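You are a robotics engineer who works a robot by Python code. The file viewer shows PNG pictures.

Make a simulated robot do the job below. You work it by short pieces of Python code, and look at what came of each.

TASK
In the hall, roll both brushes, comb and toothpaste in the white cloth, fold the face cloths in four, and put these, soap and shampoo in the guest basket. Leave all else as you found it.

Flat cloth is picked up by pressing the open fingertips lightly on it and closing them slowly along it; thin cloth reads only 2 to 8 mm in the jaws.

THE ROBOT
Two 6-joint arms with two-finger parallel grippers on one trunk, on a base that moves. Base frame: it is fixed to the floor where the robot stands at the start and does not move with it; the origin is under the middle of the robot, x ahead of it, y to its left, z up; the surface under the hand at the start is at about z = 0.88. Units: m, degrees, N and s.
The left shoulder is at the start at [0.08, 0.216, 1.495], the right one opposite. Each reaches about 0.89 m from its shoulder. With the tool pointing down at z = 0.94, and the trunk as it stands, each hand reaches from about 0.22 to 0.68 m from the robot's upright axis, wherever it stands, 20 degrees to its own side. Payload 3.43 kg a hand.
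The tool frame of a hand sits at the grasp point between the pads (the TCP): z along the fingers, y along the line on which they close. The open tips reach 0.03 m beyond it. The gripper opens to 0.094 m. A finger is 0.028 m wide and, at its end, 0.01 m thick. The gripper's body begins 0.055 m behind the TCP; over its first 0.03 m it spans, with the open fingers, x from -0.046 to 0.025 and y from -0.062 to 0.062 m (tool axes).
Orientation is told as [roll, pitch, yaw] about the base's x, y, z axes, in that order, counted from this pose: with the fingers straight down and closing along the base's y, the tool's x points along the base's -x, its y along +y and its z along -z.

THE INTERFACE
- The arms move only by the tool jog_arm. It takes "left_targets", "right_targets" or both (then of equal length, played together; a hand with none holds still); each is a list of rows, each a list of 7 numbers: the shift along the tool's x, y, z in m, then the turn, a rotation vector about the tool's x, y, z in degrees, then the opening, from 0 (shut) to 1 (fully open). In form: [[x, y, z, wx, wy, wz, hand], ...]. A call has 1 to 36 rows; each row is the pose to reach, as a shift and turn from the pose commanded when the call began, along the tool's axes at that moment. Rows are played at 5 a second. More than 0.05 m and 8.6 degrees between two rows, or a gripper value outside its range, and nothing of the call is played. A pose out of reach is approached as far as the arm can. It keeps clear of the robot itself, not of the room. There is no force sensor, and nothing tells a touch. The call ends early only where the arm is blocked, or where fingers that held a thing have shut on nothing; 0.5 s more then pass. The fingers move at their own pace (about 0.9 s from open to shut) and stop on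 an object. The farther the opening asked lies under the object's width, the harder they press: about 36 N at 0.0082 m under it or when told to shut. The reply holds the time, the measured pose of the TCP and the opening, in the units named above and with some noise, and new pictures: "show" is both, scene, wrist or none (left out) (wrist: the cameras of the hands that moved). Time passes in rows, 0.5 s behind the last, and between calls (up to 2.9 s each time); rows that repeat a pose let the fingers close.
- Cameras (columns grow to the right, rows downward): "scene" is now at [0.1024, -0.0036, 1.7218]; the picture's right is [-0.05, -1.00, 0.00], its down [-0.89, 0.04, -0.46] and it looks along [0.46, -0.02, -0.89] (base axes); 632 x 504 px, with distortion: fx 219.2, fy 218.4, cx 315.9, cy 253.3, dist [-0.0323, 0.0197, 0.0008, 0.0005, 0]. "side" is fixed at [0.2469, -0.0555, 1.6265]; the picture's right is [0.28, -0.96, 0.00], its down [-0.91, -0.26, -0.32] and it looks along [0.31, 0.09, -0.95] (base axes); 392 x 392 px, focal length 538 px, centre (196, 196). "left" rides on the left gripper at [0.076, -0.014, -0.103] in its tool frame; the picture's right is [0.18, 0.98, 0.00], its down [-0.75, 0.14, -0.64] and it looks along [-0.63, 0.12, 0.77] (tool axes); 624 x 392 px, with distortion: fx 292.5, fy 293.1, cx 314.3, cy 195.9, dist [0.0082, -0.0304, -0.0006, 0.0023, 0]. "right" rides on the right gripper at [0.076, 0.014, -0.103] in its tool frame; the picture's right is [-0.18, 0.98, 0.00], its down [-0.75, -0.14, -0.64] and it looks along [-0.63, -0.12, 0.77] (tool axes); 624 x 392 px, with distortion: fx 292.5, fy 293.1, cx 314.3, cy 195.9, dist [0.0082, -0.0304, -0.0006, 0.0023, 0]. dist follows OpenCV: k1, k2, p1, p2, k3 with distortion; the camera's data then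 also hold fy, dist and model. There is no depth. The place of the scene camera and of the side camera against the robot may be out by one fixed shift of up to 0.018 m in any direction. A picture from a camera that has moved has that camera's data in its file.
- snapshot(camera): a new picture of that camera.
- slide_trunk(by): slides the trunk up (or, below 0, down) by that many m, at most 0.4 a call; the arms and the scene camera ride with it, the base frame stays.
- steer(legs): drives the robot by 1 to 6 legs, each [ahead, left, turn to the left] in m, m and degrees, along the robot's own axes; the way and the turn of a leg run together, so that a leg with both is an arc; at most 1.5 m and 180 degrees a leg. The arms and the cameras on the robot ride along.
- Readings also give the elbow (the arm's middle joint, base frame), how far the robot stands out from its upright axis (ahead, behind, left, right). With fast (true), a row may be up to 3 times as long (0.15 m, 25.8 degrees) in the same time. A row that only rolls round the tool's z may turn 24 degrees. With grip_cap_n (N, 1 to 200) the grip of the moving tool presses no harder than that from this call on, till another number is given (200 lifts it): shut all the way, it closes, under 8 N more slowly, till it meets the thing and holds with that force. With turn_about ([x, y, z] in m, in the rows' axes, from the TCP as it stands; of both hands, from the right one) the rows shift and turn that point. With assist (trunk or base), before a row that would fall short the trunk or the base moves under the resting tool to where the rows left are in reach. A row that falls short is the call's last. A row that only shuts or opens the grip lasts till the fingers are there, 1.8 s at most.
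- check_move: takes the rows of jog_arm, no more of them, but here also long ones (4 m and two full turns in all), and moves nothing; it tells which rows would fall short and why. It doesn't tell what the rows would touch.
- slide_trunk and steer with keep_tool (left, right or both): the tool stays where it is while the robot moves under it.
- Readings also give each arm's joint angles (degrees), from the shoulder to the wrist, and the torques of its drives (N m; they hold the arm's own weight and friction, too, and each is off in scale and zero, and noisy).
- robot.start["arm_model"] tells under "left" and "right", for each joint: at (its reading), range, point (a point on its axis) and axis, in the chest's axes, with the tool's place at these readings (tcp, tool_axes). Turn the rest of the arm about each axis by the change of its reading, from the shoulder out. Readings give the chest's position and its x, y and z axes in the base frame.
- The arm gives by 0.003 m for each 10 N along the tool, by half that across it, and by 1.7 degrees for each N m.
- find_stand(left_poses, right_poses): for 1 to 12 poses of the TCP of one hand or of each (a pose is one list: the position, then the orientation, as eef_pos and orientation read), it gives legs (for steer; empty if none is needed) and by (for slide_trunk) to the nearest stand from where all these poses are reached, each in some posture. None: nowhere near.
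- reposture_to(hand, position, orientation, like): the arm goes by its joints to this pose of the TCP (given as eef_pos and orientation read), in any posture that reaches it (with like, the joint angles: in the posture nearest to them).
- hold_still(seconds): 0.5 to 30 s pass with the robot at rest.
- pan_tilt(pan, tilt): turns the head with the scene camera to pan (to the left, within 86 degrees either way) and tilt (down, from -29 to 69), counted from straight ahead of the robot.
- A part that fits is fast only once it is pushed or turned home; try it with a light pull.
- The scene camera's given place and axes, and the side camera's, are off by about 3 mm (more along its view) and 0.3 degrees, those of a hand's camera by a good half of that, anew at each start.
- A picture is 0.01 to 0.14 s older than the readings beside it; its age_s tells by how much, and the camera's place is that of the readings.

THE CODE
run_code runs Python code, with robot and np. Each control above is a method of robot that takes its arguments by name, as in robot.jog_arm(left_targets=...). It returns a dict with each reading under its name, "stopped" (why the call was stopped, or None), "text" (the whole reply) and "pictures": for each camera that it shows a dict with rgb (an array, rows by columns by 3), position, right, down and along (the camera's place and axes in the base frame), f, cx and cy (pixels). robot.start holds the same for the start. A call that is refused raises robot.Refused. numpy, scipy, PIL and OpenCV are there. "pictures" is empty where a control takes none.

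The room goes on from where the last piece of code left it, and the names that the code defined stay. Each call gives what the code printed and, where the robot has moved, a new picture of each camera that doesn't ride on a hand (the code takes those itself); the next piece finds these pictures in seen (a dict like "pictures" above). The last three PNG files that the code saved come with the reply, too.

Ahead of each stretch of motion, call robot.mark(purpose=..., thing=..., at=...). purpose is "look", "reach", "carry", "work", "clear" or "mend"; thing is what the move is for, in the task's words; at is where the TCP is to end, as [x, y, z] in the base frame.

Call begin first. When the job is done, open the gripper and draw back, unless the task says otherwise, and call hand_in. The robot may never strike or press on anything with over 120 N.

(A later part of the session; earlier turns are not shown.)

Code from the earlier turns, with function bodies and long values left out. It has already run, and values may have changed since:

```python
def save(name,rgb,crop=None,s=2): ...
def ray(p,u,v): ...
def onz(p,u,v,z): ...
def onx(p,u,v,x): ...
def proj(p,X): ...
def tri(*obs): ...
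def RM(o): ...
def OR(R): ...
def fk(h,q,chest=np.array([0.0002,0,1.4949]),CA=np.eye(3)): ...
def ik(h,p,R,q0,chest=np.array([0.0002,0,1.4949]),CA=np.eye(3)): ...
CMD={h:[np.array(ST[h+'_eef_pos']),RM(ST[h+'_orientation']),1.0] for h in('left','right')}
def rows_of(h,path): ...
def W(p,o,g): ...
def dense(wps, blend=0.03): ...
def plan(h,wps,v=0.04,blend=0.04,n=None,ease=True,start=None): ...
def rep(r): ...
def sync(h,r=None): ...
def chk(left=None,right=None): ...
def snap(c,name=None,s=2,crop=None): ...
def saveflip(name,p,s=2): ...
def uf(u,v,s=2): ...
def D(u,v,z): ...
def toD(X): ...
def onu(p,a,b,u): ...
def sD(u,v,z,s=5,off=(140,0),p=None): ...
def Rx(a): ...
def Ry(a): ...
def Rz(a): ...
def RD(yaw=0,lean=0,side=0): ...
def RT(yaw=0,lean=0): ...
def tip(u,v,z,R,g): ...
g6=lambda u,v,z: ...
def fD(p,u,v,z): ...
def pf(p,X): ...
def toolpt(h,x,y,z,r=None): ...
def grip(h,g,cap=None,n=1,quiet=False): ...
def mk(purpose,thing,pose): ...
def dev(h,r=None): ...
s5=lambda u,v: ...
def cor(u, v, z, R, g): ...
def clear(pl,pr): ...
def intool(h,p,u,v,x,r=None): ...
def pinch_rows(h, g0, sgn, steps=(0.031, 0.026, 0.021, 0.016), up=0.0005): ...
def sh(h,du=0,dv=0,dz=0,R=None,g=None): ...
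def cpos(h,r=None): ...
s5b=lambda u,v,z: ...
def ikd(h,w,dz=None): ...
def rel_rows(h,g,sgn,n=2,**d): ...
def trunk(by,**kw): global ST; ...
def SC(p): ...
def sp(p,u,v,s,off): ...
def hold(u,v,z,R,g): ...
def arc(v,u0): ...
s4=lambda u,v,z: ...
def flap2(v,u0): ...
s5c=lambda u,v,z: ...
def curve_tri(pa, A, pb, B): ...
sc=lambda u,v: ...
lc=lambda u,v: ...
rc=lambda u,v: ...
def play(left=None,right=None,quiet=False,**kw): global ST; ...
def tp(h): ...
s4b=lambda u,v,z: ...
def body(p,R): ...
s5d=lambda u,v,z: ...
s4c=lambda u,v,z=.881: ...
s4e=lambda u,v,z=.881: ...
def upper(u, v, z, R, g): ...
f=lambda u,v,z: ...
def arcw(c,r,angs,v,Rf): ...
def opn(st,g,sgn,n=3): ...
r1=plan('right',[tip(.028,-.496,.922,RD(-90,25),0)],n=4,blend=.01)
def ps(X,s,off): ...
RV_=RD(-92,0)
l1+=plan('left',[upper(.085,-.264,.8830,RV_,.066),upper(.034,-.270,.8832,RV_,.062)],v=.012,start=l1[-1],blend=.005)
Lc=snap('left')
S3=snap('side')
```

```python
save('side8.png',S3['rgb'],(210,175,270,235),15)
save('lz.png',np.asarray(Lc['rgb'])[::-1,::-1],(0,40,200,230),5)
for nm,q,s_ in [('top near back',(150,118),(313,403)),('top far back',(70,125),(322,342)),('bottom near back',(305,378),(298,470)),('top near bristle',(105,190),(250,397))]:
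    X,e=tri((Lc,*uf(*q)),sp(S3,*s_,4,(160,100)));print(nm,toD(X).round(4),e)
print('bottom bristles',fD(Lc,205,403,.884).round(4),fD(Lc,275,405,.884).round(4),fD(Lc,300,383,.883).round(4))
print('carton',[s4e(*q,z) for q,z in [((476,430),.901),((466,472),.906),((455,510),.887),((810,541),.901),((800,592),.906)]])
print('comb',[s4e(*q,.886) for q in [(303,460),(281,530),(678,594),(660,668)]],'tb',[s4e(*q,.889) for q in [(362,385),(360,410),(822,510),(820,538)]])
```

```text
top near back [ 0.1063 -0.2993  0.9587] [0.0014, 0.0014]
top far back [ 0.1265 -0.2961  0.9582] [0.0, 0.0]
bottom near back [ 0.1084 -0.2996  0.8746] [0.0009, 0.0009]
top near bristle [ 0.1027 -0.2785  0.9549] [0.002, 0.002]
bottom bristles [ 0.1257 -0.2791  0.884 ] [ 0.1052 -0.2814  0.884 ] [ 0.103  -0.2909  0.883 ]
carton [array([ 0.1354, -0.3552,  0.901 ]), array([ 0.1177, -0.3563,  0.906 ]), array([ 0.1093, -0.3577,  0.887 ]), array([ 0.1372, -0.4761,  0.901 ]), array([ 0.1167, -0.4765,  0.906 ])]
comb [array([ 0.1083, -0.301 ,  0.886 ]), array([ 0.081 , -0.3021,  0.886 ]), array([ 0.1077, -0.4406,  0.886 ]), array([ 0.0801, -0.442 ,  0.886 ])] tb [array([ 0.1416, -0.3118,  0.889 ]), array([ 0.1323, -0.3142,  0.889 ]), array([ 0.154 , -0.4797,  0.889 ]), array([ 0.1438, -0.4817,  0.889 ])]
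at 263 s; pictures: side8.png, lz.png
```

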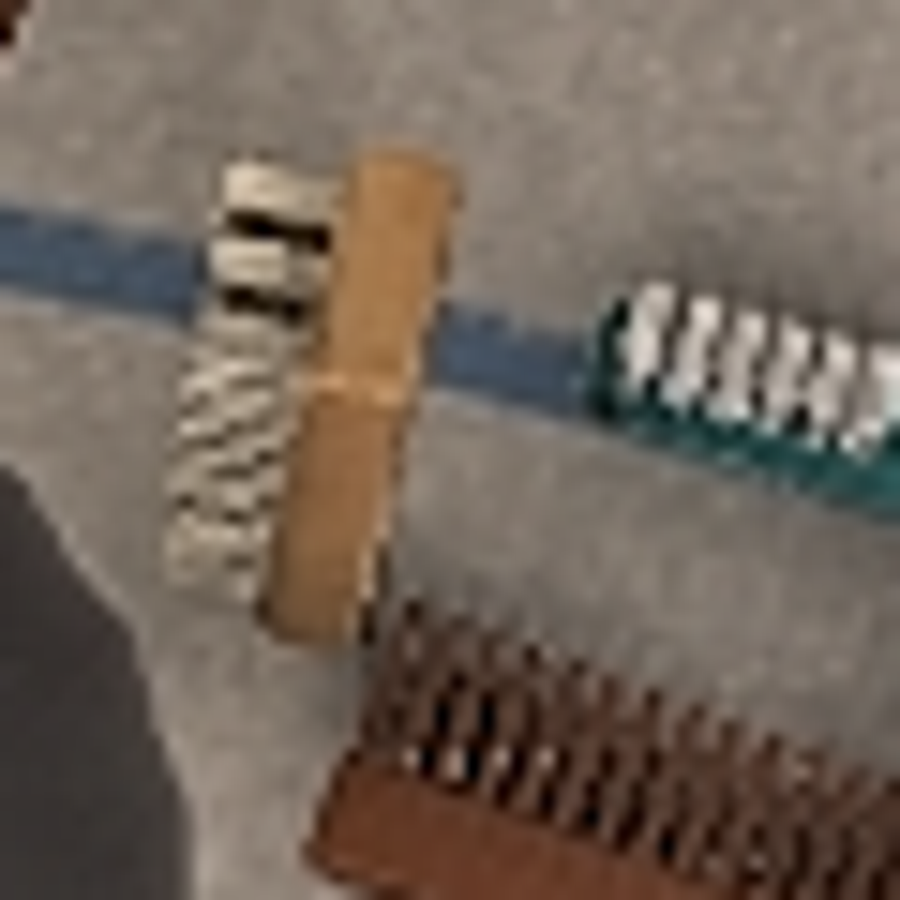

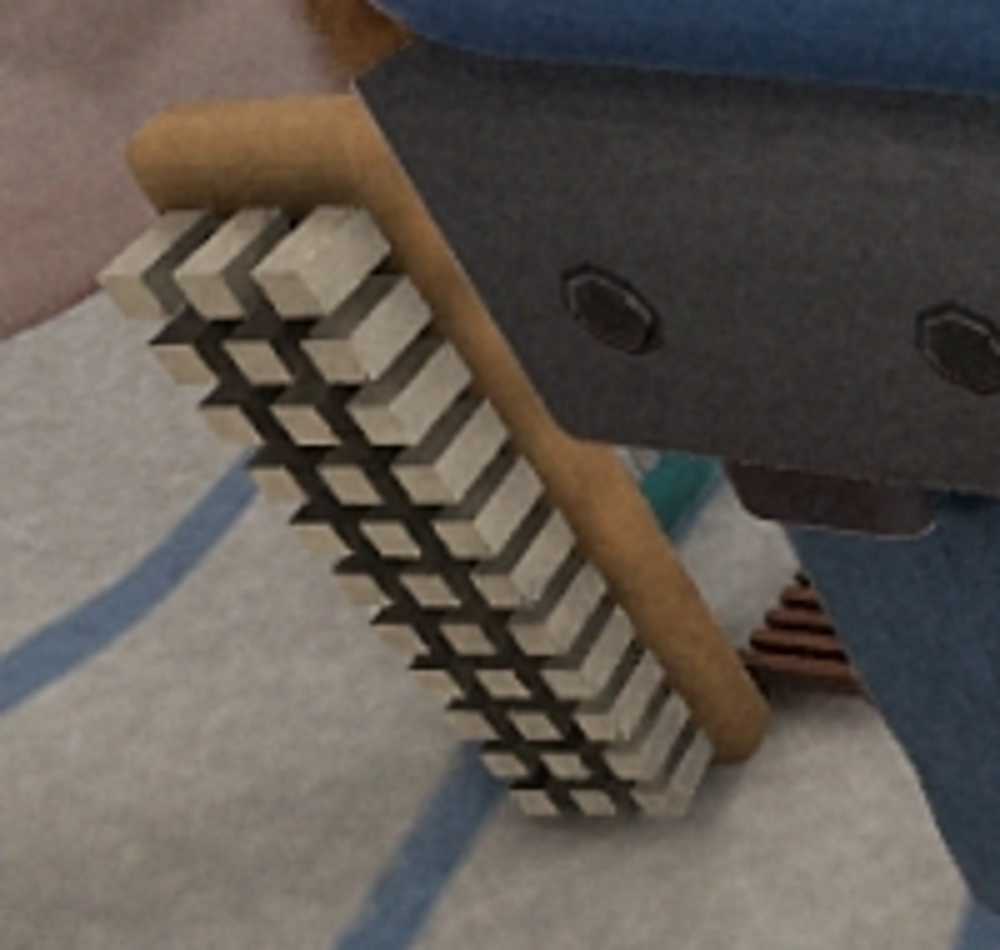

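```python
Rs=RT(-85,50)
w=[tip(.005,-.262,.915,RT(-92,8),.055),tip(.06,-.232,.938,RT(-88,35),.045),tip(.118,-.245,.930,Rs,.042)]
l1=plan('left',w,v=.04,blend=.02)
l2=plan('left',[tip(.1165,-.2885,.896,Rs,.042)],n=4,start=l1[-1])
Re_=RT(-88,-40)
l3=plan('left',[tip(.1165,-.2865,.915,RT(-85,48),0),tip(.118,-.275,.915,RT(-87,5),0),tip(.119,-.280,.905,Re_,0),tip(.1195,-.284,.8935,Re_,0)],v=.035,blend=.01,start=(l2[-1][0],Rs,0))
chk(left=l1+l2+l3); print(clear(l1+l2+l3,[tuple(CMD['right'])]).min())
mk('mend','nail brush',l2[-1])
play(left=l1)
Lc=snap('left'); saveflip('l.png',Lc)
print(pf(Lc,np.array([D(u,v,z) for u in(.104,.128) for v,z in((-.278,.884),(-.278,.92))])))
```

```text
30 rows; every row is in reach
0.092
left [0.4907, 0.0241, 0.9494] [-0.3, -49.8, -89.1] w 0.0417 q [17.0, 8.5, 0.0, 75.5, 48.5, -95.4, -102.3] tq [-1.09, 10.34, 0.54, 8.95, 0.93, -0.04, 0.09]
right [0.3687, -0.241, 0.9505] [25.2, 0.4, -94.5] w 0.0016 q [-29.8, -18.6, 0.0, 112.8, -12.6, -72.3, 121.7] tq [0.1, 4.69, -0.3, 5.39, -0.26, 0.22, -0.13]
t 265.5 stopped None chest [0.002, -0.1178, 1.505]
[[666. 629.]
 [683. 514.]
 [592. 611.]
 [608. 499.]]
at 266 s; pictures: scene, side, l.png
```

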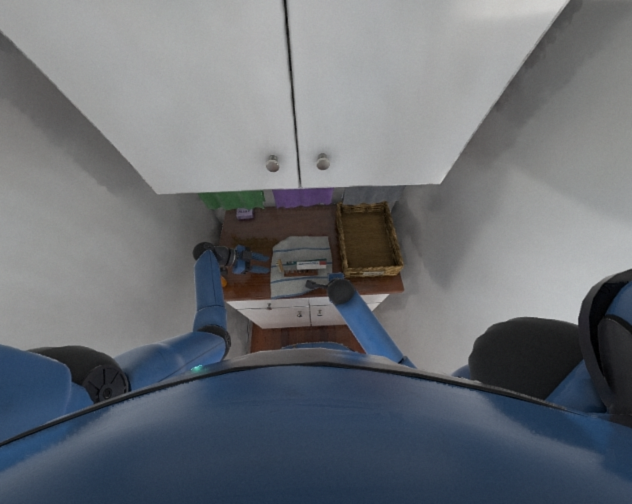

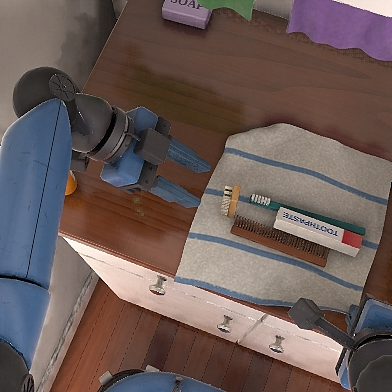

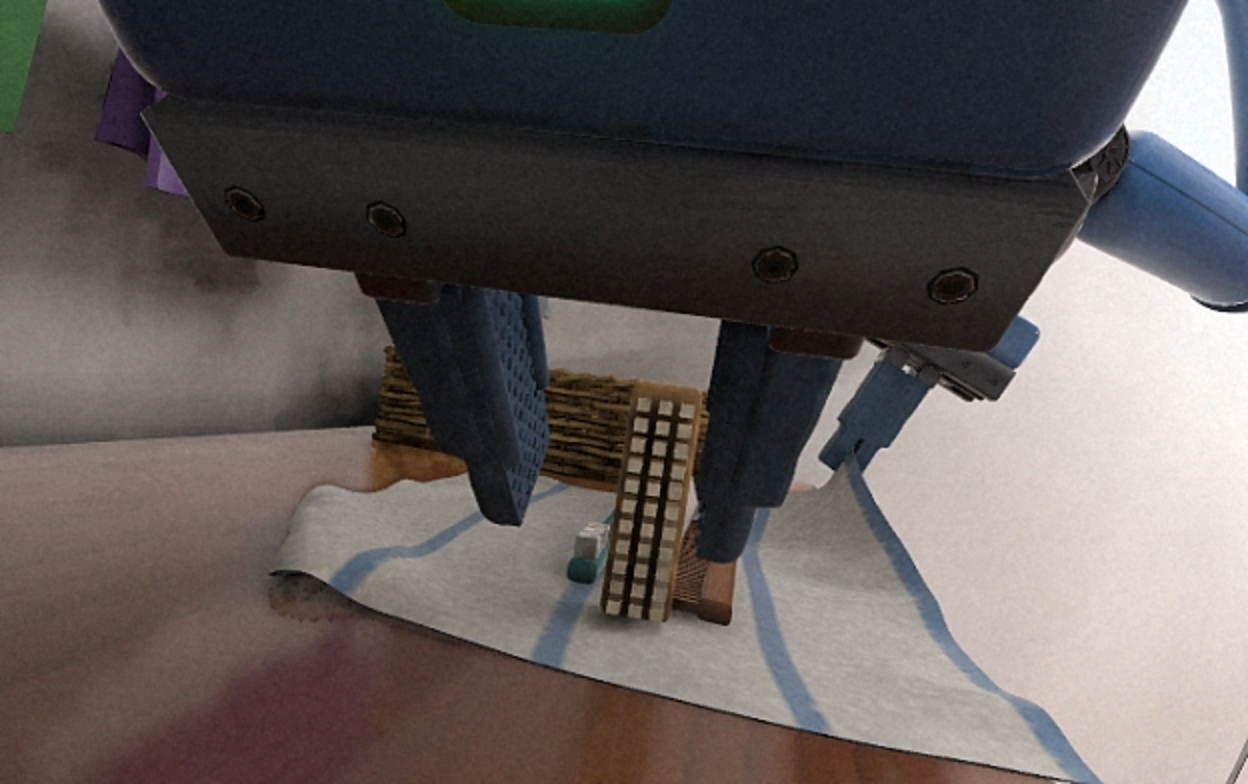

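```python
l2=plan('left',[tip(.1148,-.2880,.896,Rs,.040)],n=4)
play(left=l2,quiet=True)
play(left=[(CMD['left'][0],Rs,.030/.094)],quiet=True)
grip('left',0,cap=15,n=2)
Lc0=snap('left')
l3=plan('left',[tip(.115,-.2850,.915,RT(-85,48),0),tip(.118,-.275,.918,RT(-87,5),0),tip(.1195,-.280,.906,Re_,0)],v=.035,blend=.01)
play(left=l3); print(dev('left'))
Lc=snap('left'); S3=snap('side'); C=snap('scene')
saveflip('l0.png',Lc0); saveflip('l.png',Lc); save('side.png',S3['rgb'],(160,100,392,350),4)
```

```text
left [0.4841, -0.0191, 0.9151] [-0.4, -49.8, -89.1] w 0.0242 q [11.0, 7.7, 0.0, 70.1, 49.5, -86.9, -103.1] tq [-0.99, 10.52, 0.6, 8.42, 0.85, -0.11, 0.06]
right [0.3688, -0.241, 0.9505] [25.2, 0.4, -94.5] w 0.0016 q [-29.8, -18.6, 0.0, 112.8, -12.6, -72.3, 121.7] tq [0.13, 4.35, -0.31, 5.33, -0.25, 0.18, -0.14]
t 268.4 stopped None chest [0.0022, -0.1177, 1.505]
left [0.4892, -0.054, 0.9286] [-0.1, 40.2, -92.2] w 0.0242 q [-31.5, 22.3, 0.0, 56.5, -33.3, -101.6, -56.6] tq [-0.68, 14.3, 0.68, 8.67, -0.89, -0.43, 0.03]
right [0.3689, -0.2411, 0.9504] [25.1, 0.4, -94.5] w 0.0016 q [-29.8, -18.6, 0.0, 112.8, -12.6, -72.4, 121.7] tq [0.12, 4.44, -0.26, 5.31, -0.25, 0.21, -0.14]
t 272.2 stopped None chest [0.0024, -0.1179, 1.505]
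(array([ 0.844 , -0.4982, -0.3813]), array([0.2, 0.1, 0.2]))
at 272 s; pictures: scene, side, l0.png, l.png, side.png
```

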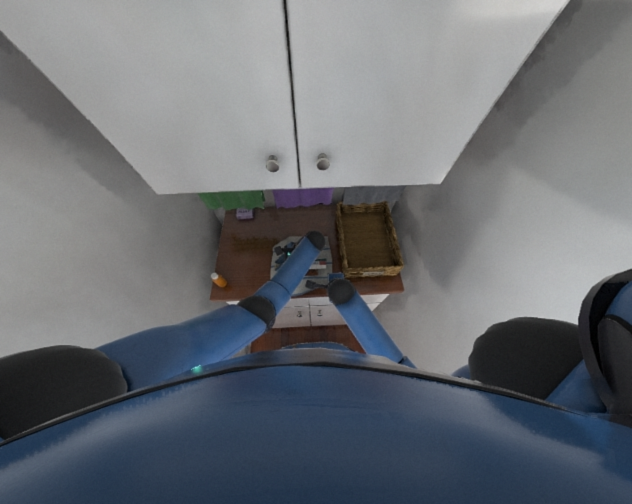

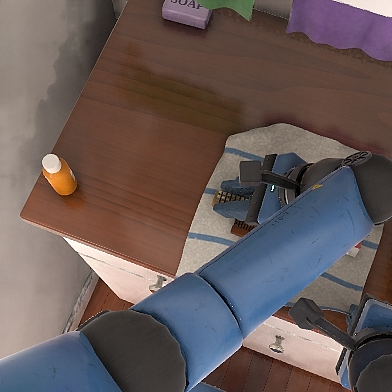

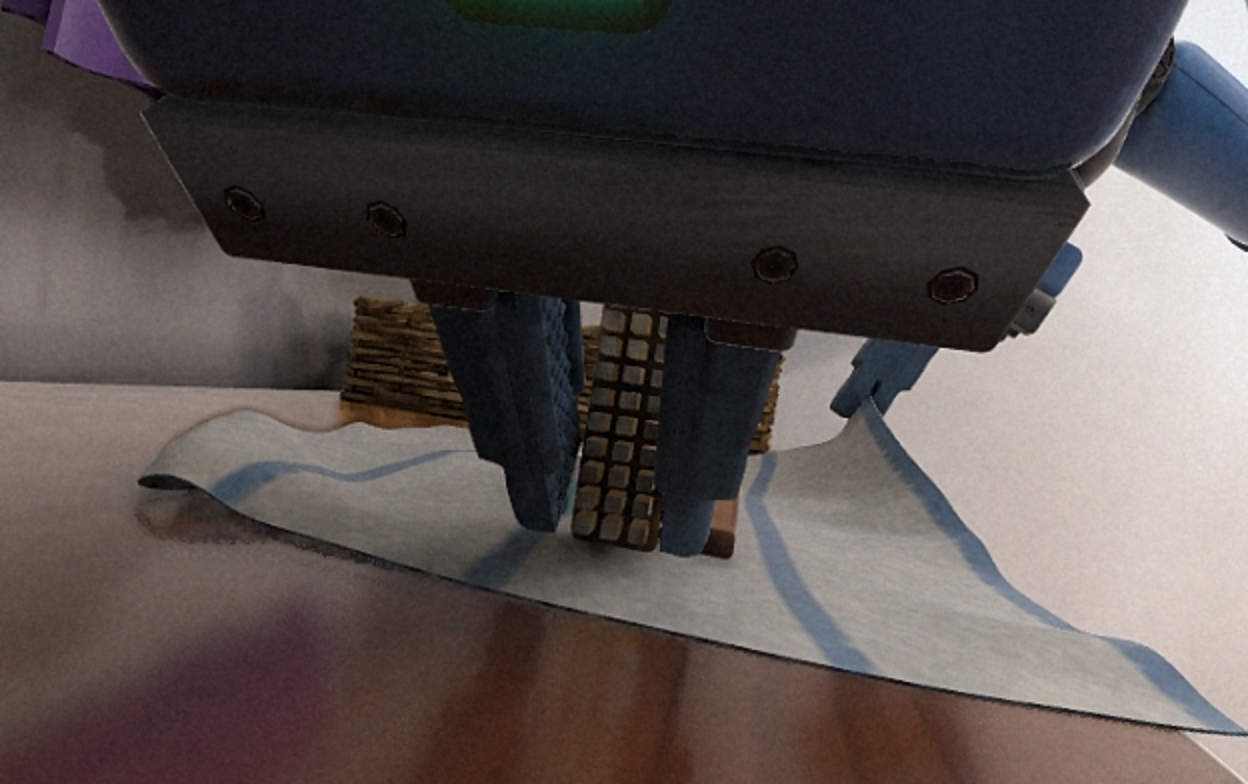

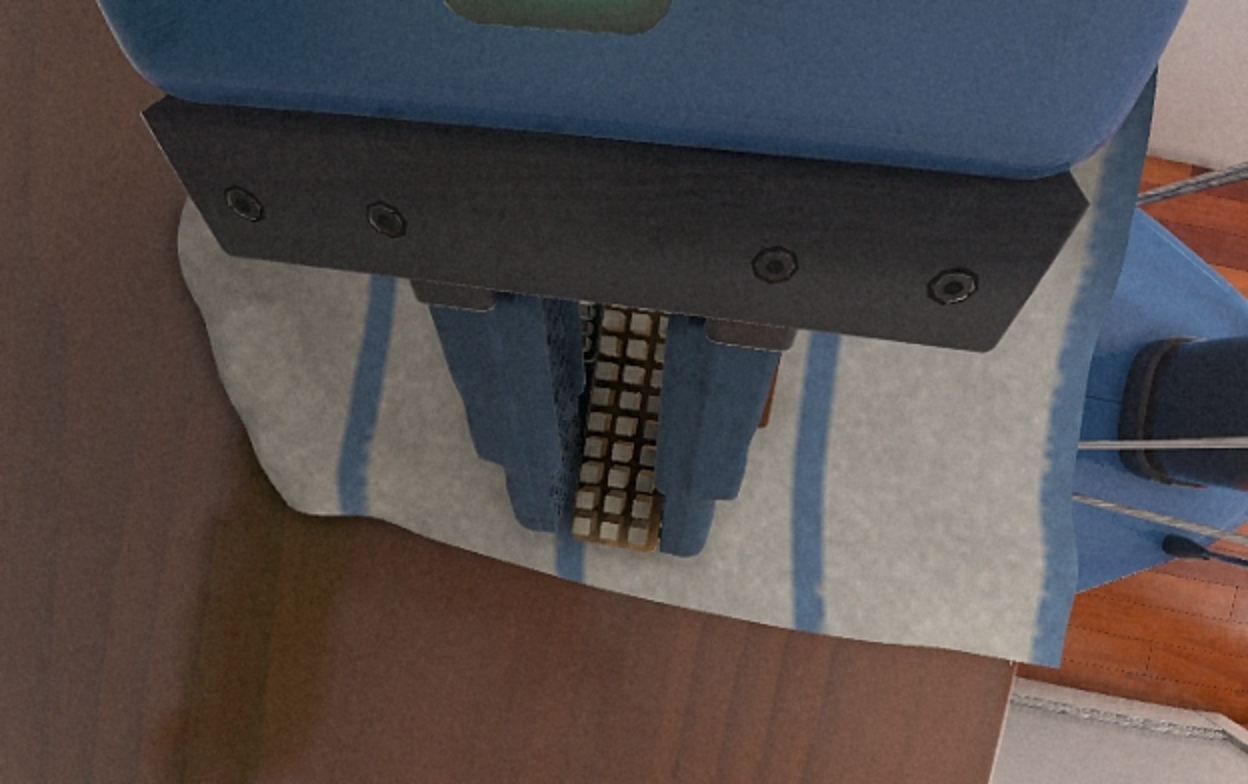

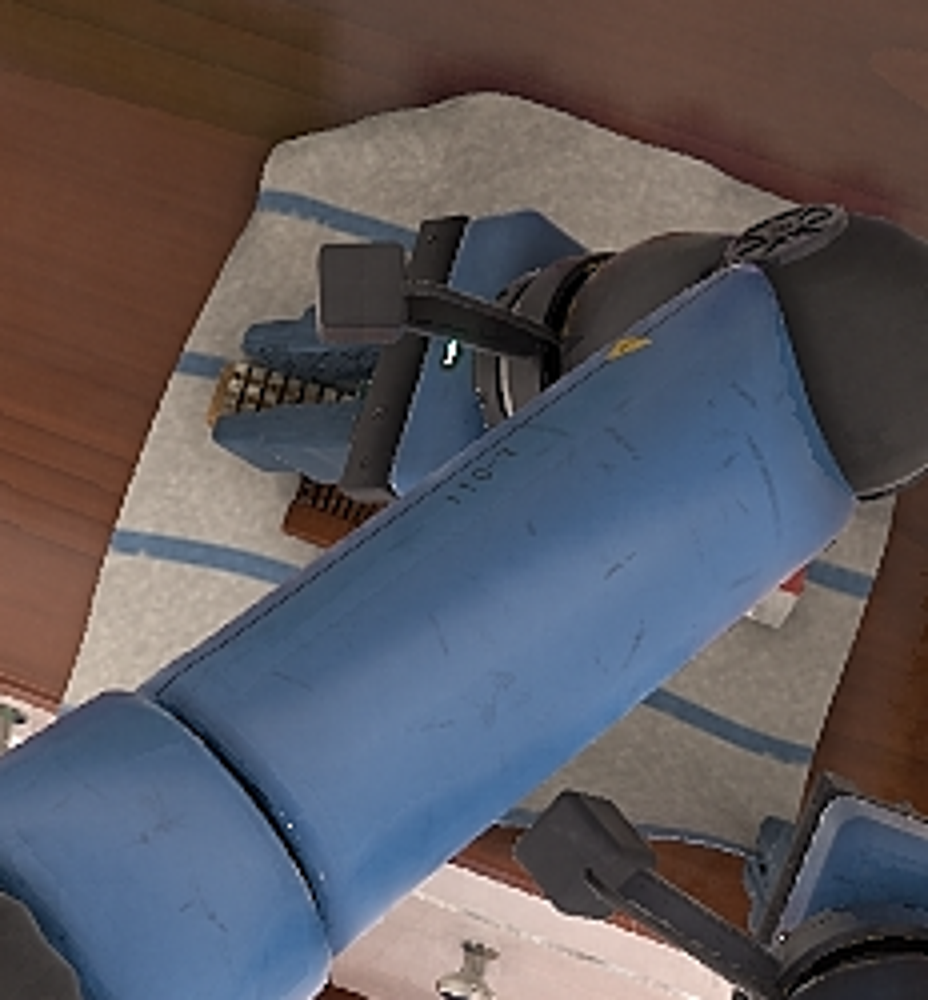

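```python
l3=plan('left',[tip(.1195,-.2860,.8975,Re_,0)],n=2)
play(left=l3,quiet=True); print(dev('left'))
grip('left',.029,quiet=True,n=2)
print('hem',fD(Lc,1060,665,.881).round(4),fD(Lc,1078,560,.881).round(4),fD(Lc,1085,400,.881).round(4),'edge',fD(Lc,1013,663,.879).round(4))
RH=RD(-88,40)
w=[tip(.1195,-.292,.922,RT(-88,-36),.029),tip(.075,-.280,.935,RD(-88,10),.036),tip(.005,-.274,.905,RD(-88,36),.040),upper(.002,-.274,.8865,RH,.040)]
pl=plan('left',w,v=.04,blend=.015)
mk('reach','white cloth',pl[-1])
play(left=pl)
Lc=snap('left'); S3=snap('side')
saveflip('l.png',Lc); save('side.png',S3['rgb'],(160,100,392,350),4)
```

```text
(array([ 0.6881, -0.4266,  0.1187]), array([0.1, 0.1, 0.2]))
hem [-0.008  -0.2522  0.881 ] [-0.0069 -0.2821  0.881 ] [-0.0007 -0.3261  0.881 ] edge [ 0.0035 -0.2495  0.879 ]
left [0.3381, -0.0178, 0.8967] [39.7, -1.5, -92.8] w 0.0382 q [-37.9, -30.0, 0.0, 105.0, -32.5, -46.3, -33.5] tq [-0.3, -0.53, 0.6, 9.52, -0.56, 0.46, -0.01]
right [0.369, -0.241, 0.9504] [25.1, 0.4, -94.5] w 0.0016 q [-29.8, -18.6, 0.0, 112.8, -12.6, -72.3, 121.7] tq [0.14, 4.4, -0.3, 5.34, -0.26, 0.19, -0.13]
t 276.8 stopped None chest [0.0025, -0.1178, 1.505]
at 277 s; pictures: scene, side, l.png, side.png
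```

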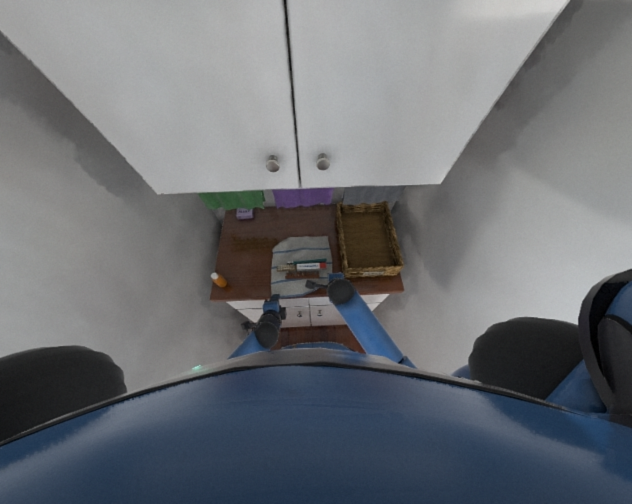

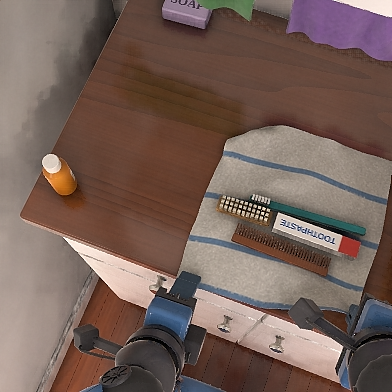

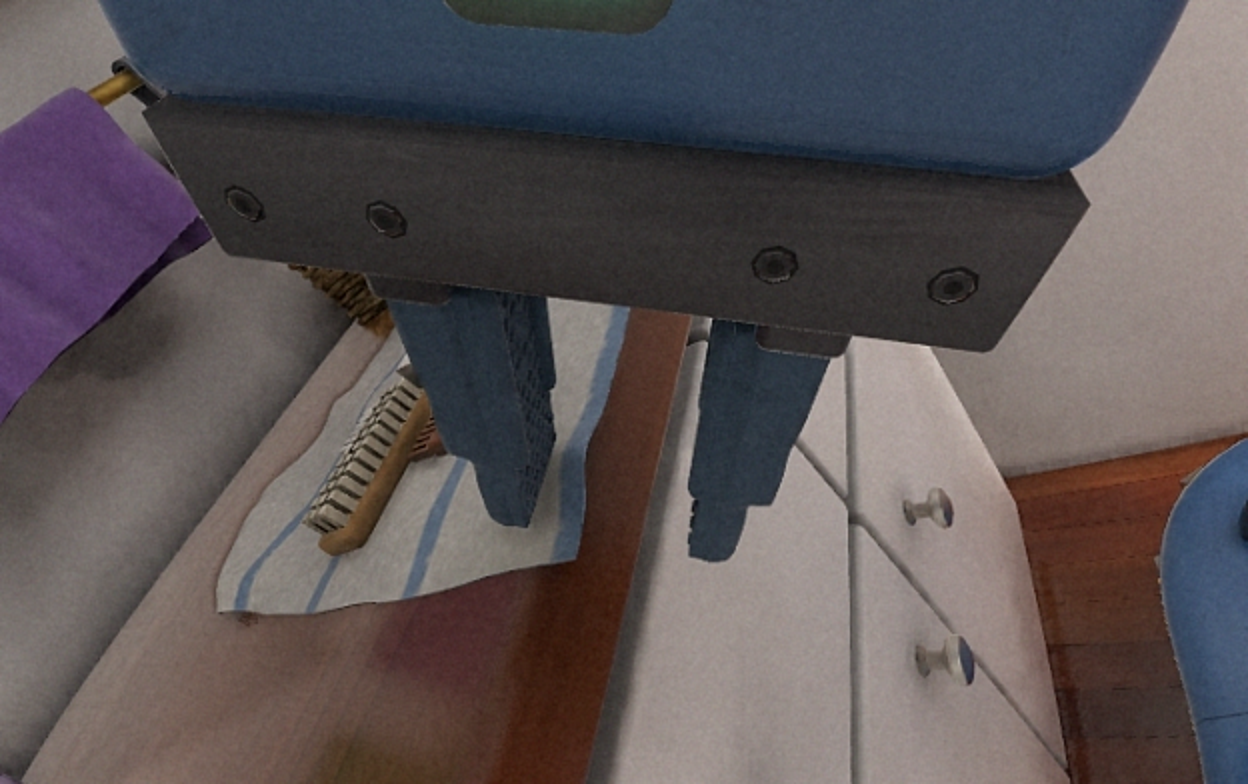

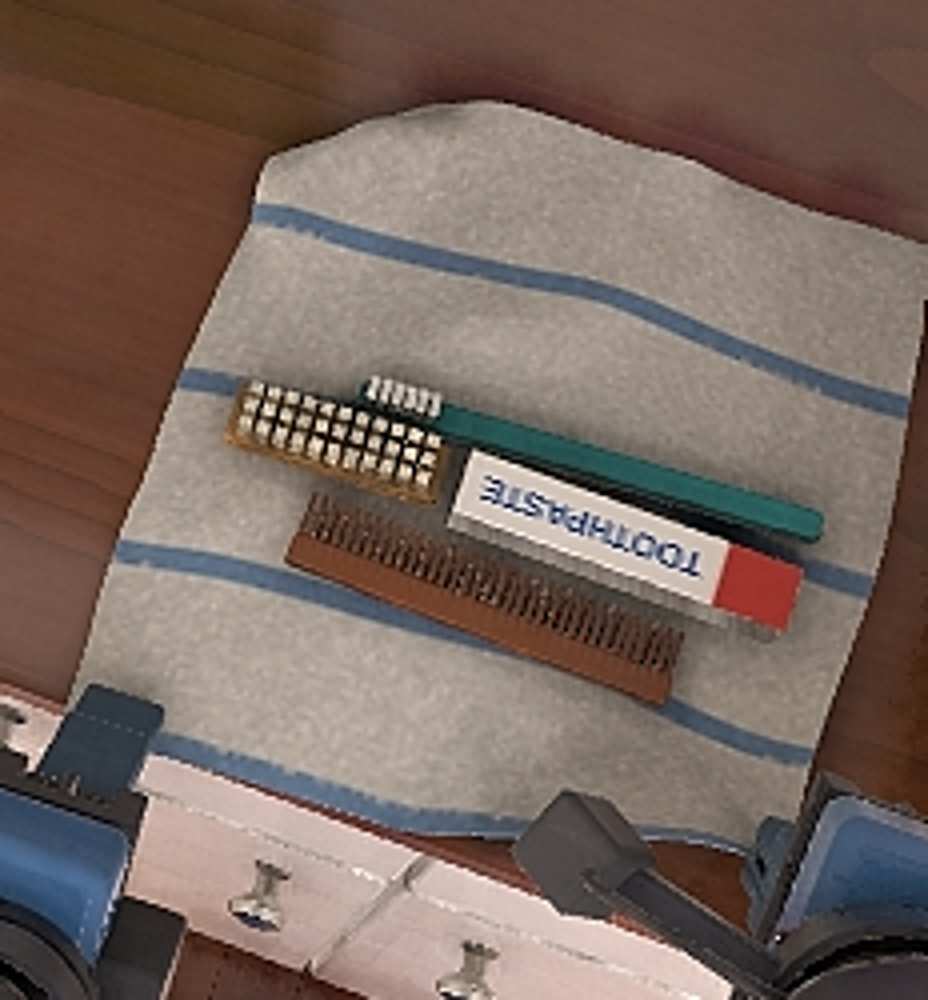

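```python
print('hem',[fD(Lc,*q,.881).round(4) for q in [(578,558),(585,460),(615,370)]])
print('comb',[s4e(*q,.886) for q in [(314,492),(286,562),(686,632),(667,705)]],'tb',[s4e(*q,.889) for q in [(364,380),(822,510)]])
print('carton',[s4e(*q,.902) for q in [(470,450),(455,508),(803,567),(788,630)]],'brush',[s4e(*q,.891) for q in [(240,388),(222,438),(452,440),(435,500)]])
pl=[upper(.009,-.274,.8845,RH,.040),upper(.009,-.274,.8785,RH,.040),upper(.008,-.274,.8780,RH,.040),upper(.003,-.274,.8780,RH,.036),upper(.003,-.274,.8786,RH,.026),upper(.003,-.274,.8792,RH,.018),upper(.002,-.274,.8798,RH,.011)]
p,R,_=upper(-.001,-.274,.8825,RH,.003)
pl+=[(p,R,0.0),(p,R,0.0)]
play(left=pl,grip_cap_n=25); print(dev('left'),tp('left'),tp('right'))
Lc=snap('left'); S3=snap('side')
saveflip('l.png',Lc); save('side.png',S3['rgb'],(160,100,392,350),4)
```

```text
hem [array([-0.0137, -0.2522,  0.881 ]), array([-0.0055, -0.2813,  0.881 ]), array([-0.0064, -0.3139,  0.881 ])]
comb [array([ 0.0983, -0.3085,  0.886 ]), array([ 0.0706, -0.3076,  0.886 ]), array([ 0.0956, -0.447 ,  0.886 ]), array([ 0.0685, -0.4478,  0.886 ])] tb [array([ 0.1437, -0.3119,  0.889 ]), array([ 0.154 , -0.4797,  0.889 ])]
carton [array([ 0.1273, -0.3554,  0.902 ]), array([ 0.1052, -0.3569,  0.902 ]), array([ 0.127, -0.476,  0.902]), array([ 0.1037, -0.4769,  0.902 ])] brush [array([ 0.1244, -0.271 ,  0.891 ]), array([ 0.1044, -0.2713,  0.891 ]), array([ 0.1324, -0.3487,  0.891 ]), array([ 0.109 , -0.3498,  0.891 ])]
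left [0.3501, -0.0186, 0.9074] [40.4, -1.6, -92.9] w 0.0016 q [-35.4, -29.3, 0.0, 106.3, -30.8, -46.3, -37.3] tq [-1.55, -2.91, 0.6, 5.17, 0.17, -0.41, -0.05]
right [0.3686, -0.2411, 0.9505] [25.2, 0.4, -94.5] w 0.0016 q [-29.8, -18.6, 0.0, 112.7, -12.6, -72.3, 121.7] tq [0.05, 4.46, -0.33, 5.25, -0.25, 0.24, -0.13]
t 279.1 stopped None chest [0.0019, -0.1179, 1.5052]
(array([ 1.0863, -0.8469,  2.8823]), array([-0.3, -0.4, -0.1])) [-0.0021 -0.2741  0.8815] [ 0.028 -0.496  0.922]
at 279 s; pictures: scene, side, l.png, side.png
```

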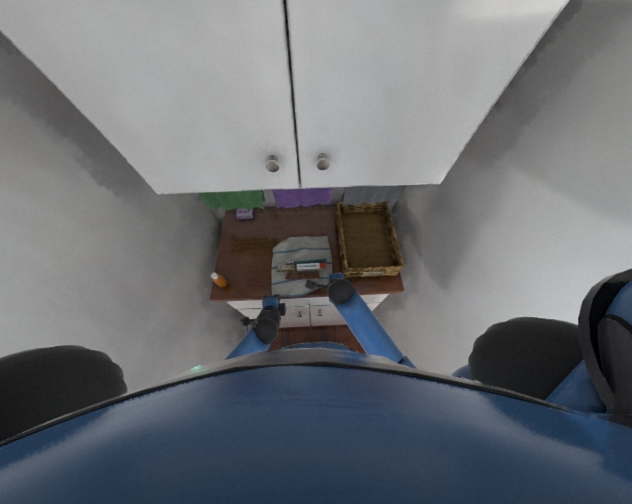

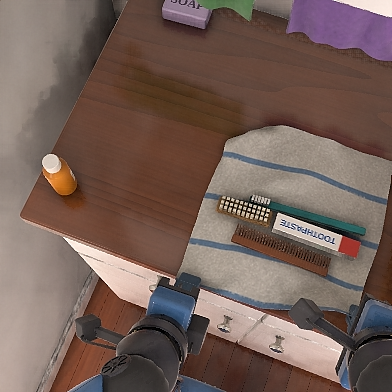

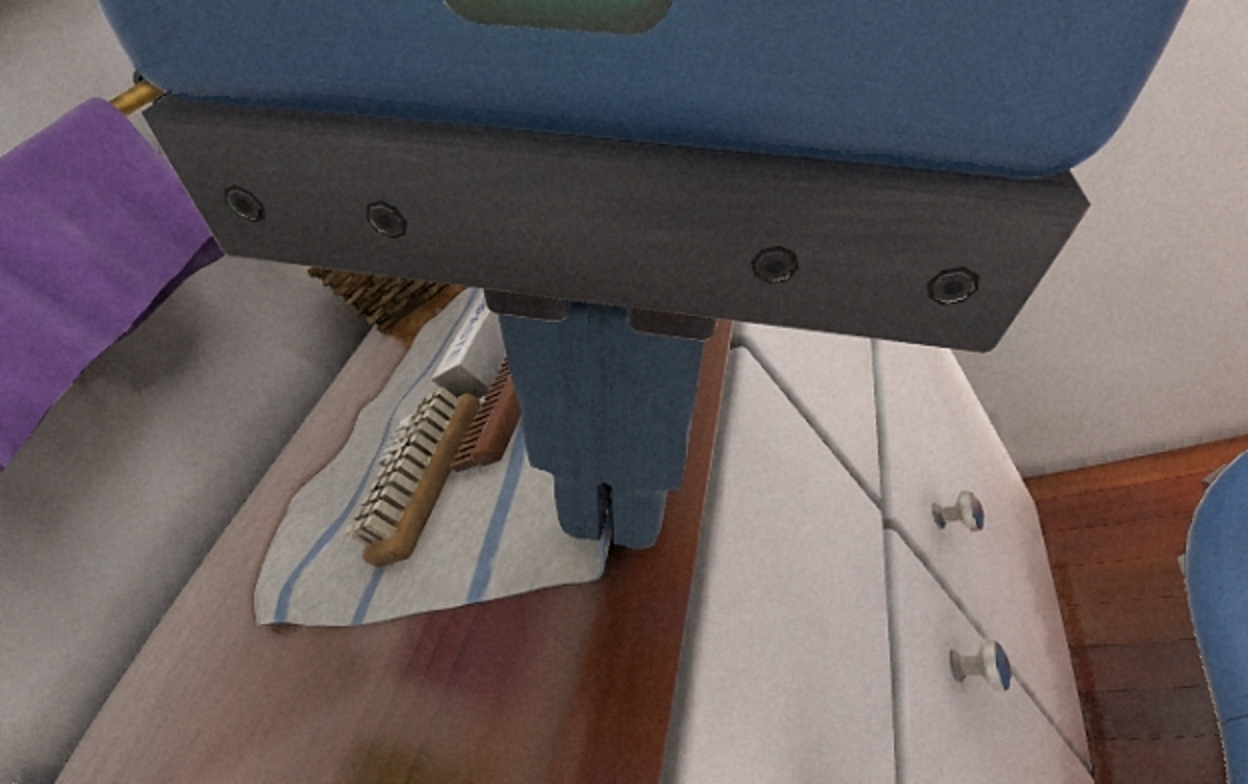

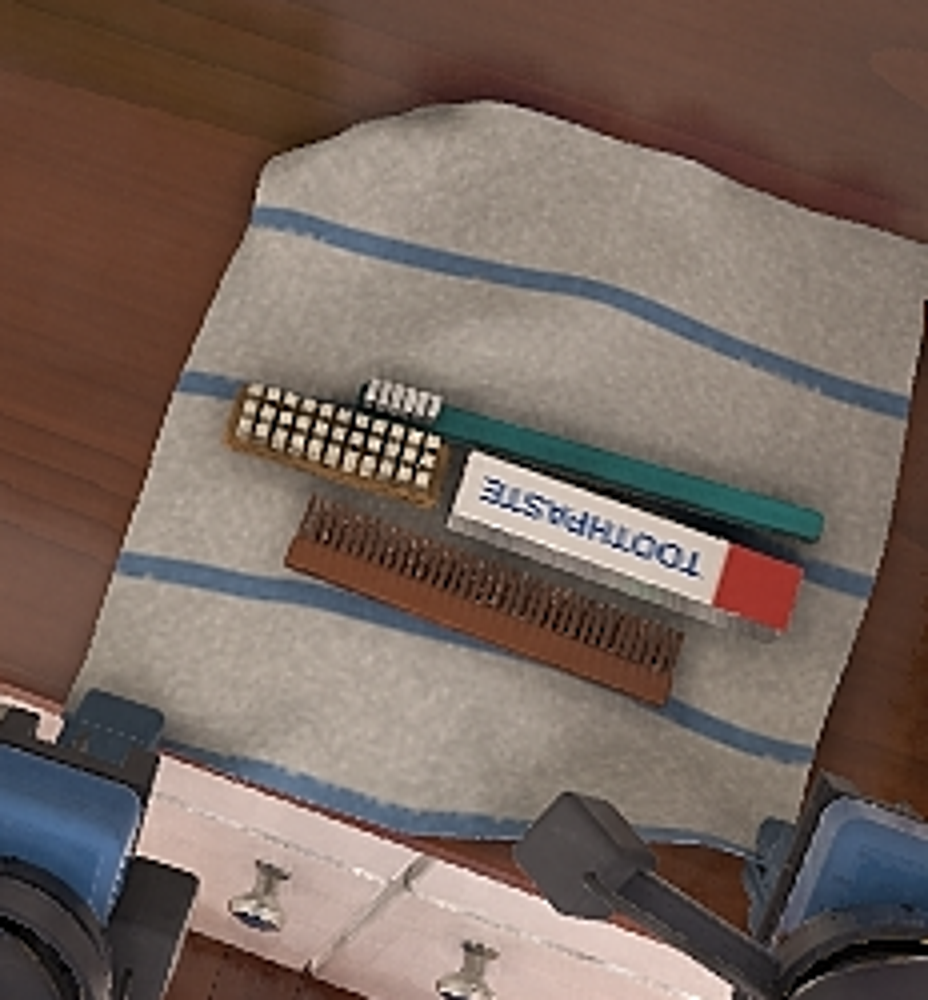

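```python
def arcs(c,r,angs,v,lean): return [tip(c[0]+r*np.cos(np.radians(a)),v,c[1]+r*np.sin(np.radians(a)),RD(-90,lean(a)),0) for a in angs]
ln=lambda a:np.interp(a,[90,130,170],[0,28,40])
wl=[tip(.000,-.273,.892,RD(-89,40),0)]+arcs((.100,.882),.099,[160,148,135,122],-.271,ln)
wr=arcs((.100,.882),.085,[150,148,135,122],-.497,lambda a:min(ln(a),28))
pl=plan('left',wl,n=10,blend=.01); pr=[tuple(CMD['right'])]*3+plan('right',wr,n=7,blend=.01)
print(len(pl),len(pr),[round(float(np.linalg.norm((a[0]+.03*a[1][:,2])-(b[0]+.03*b[1][:,2]))),3) for a,b in zip(pl,pr)])
mk('work','white cloth',pl[-1])
play(left=pl,right=pr); print(dev('left'),dev('right'))
Lc=snap('left'); Rc=snap('right'); S3=snap('side')
saveflip('l.png',Lc); saveflip('r.png',Rc); save('side.png',S3['rgb'],(160,100,392,350),4)
```

```text
10 10 [0.227, 0.226, 0.226, 0.226, 0.226, 0.226, 0.226, 0.226, 0.226, 0.226]
left [0.4071, -0.0194, 0.9932] [22.3, 0.0, -94.5] w 0.002 q [-20.2, -15.8, 0.0, 119.1, -7.5, -82.2, -70.5] tq [-1.13, 3.47, 0.57, 9.8, -0.39, 0.51, 0.07]
right [0.3965, -0.2443, 0.9832] [22.5, 0.2, -94.5] w 0.0016 q [-25.8, -13.3, 0.0, 115.2, -9.6, -81.5, 115.9] tq [-0.22, 6.11, -0.46, 5.34, -0.28, 0.22, -0.1]
t 281.6 stopped None chest [0.0024, -0.1177, 1.505]
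(array([ 0.448 , -0.4233, -0.4931]), array([ 0. ,  0.1, -0.2])) (array([-0.6783,  0.515 ,  1.3795]), array([ 0.2, -0.1, -0.2]))
at 282 s; pictures: scene, side, l.png, r.png, side.png
```

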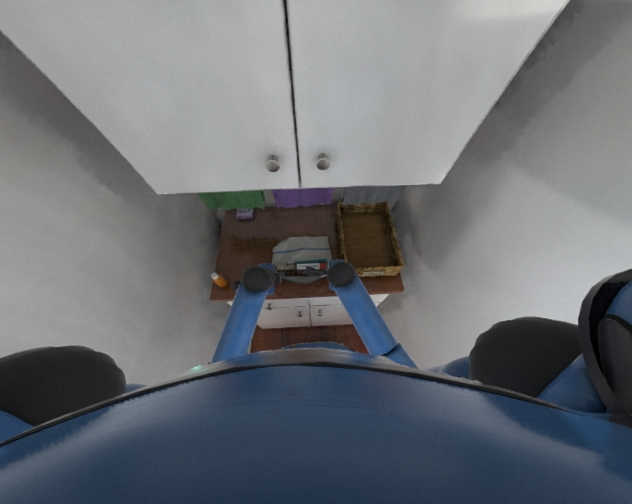

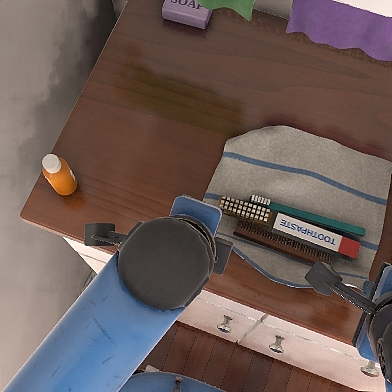

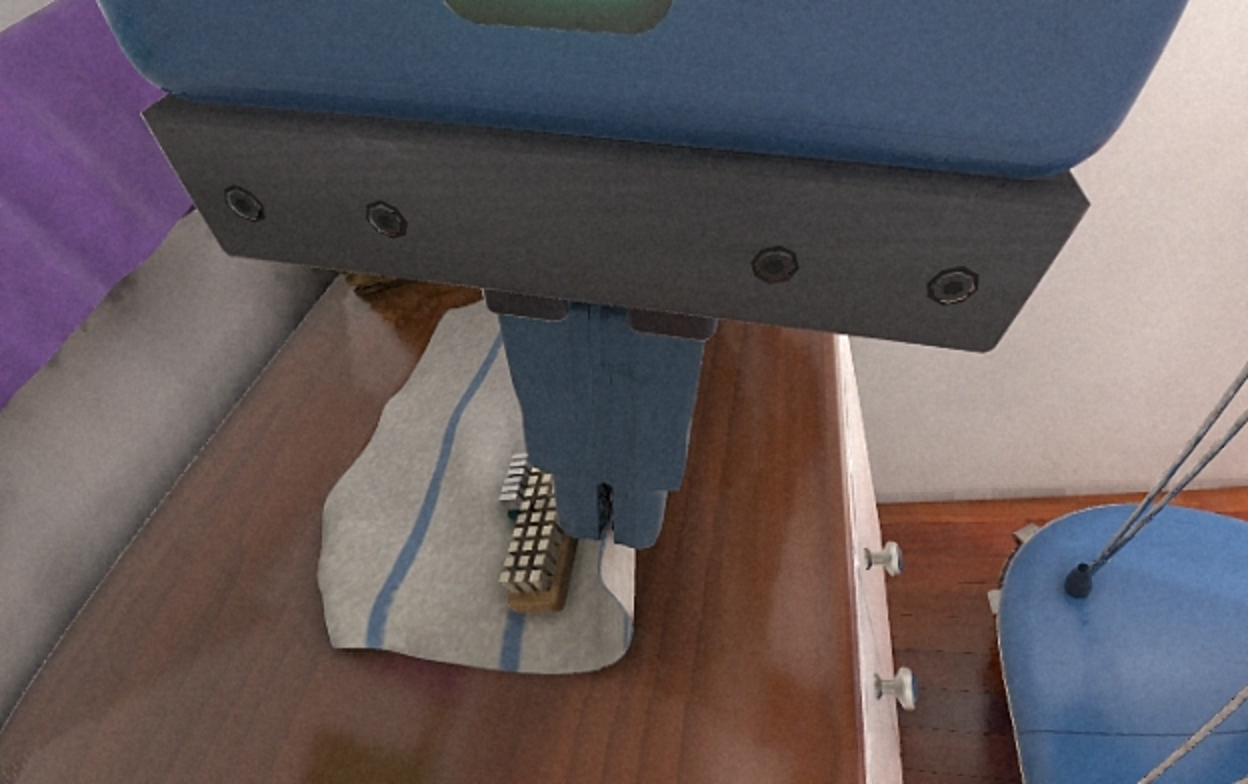

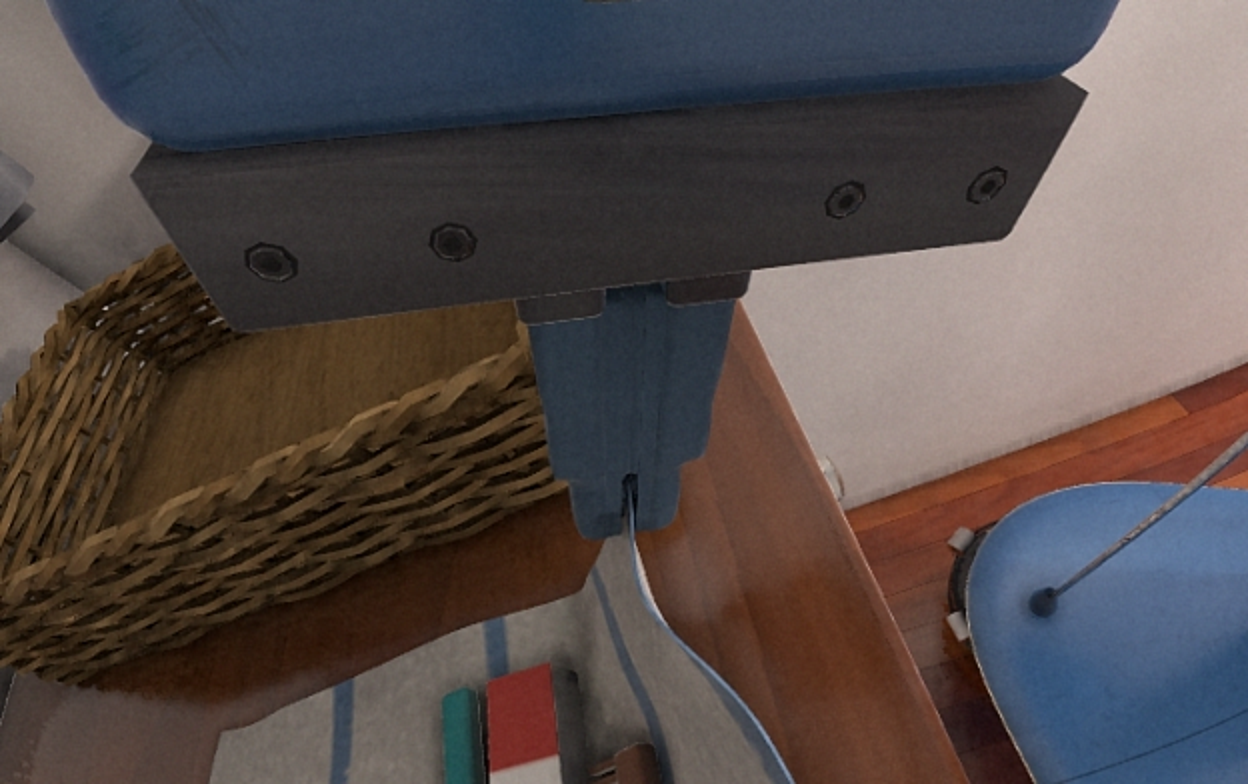

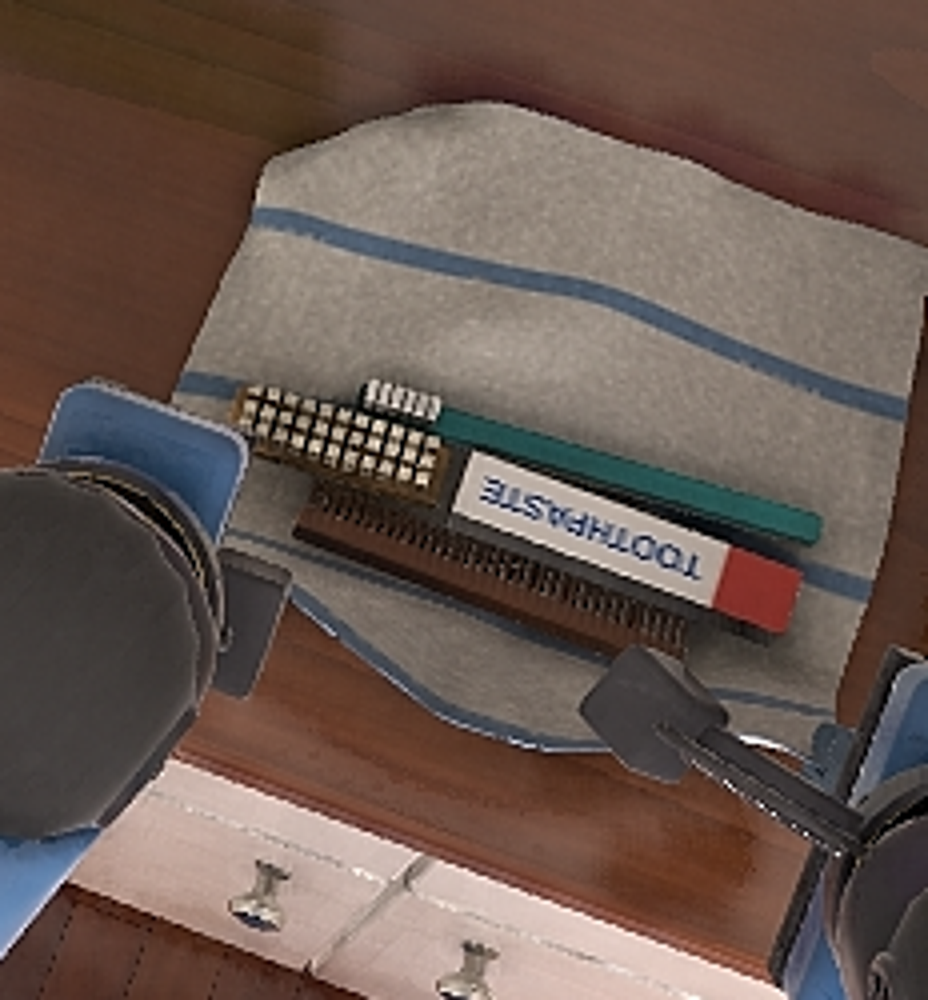

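```python
wl=arcs((.102,.882),.102,[112,102,92],-.266,lambda a:np.interp(a,[92,122],[0,22]))
wr=arcs((.102,.882),.089,[112,102,92],-.500,lambda a:np.interp(a,[92,122],[0,22]))
pl=plan('left',wl,n=7,blend=.01); pr=plan('right',wr,n=7,blend=.01)
play(left=pl,right=pr); print(dev('left'),dev('right'))
Lc=snap('left'); Rc=snap('right'); S3=snap('side')
saveflip('l.png',Lc); saveflip('r.png',Rc); save('side.png',S3['rgb'],(160,100,392,350),4)
```

```text
left [0.4698, -0.0185, 1.0137] [-0.2, -0.1, -94.4] w 0.002 q [-12.2, 6.3, 0.0, 102.9, 0.2, -109.5, -77.9] tq [-1.24, 10.05, 0.61, 9.57, -0.18, 0.13, 0.05]
right [0.4522, -0.2513, 1.0031] [0.1, 0.3, -94.5] w 0.0016 q [-16.8, 6.9, 0.0, 100.2, 0.3, -107.0, 107.2] tq [0.02, 14.29, -0.45, 5.14, -0.12, -0.08, -0.11]
t 283.5 stopped None chest [0.0023, -0.1176, 1.505]
(array([ 0.5696,  0.1754, -0.2379]), array([-0.1,  0.2, -0.1])) (array([0.0205, 0.7111, 2.1542]), array([ 0.3, -0.1, -0.2]))
at 284 s; pictures: scene, side, l.png, r.png, side.png
```

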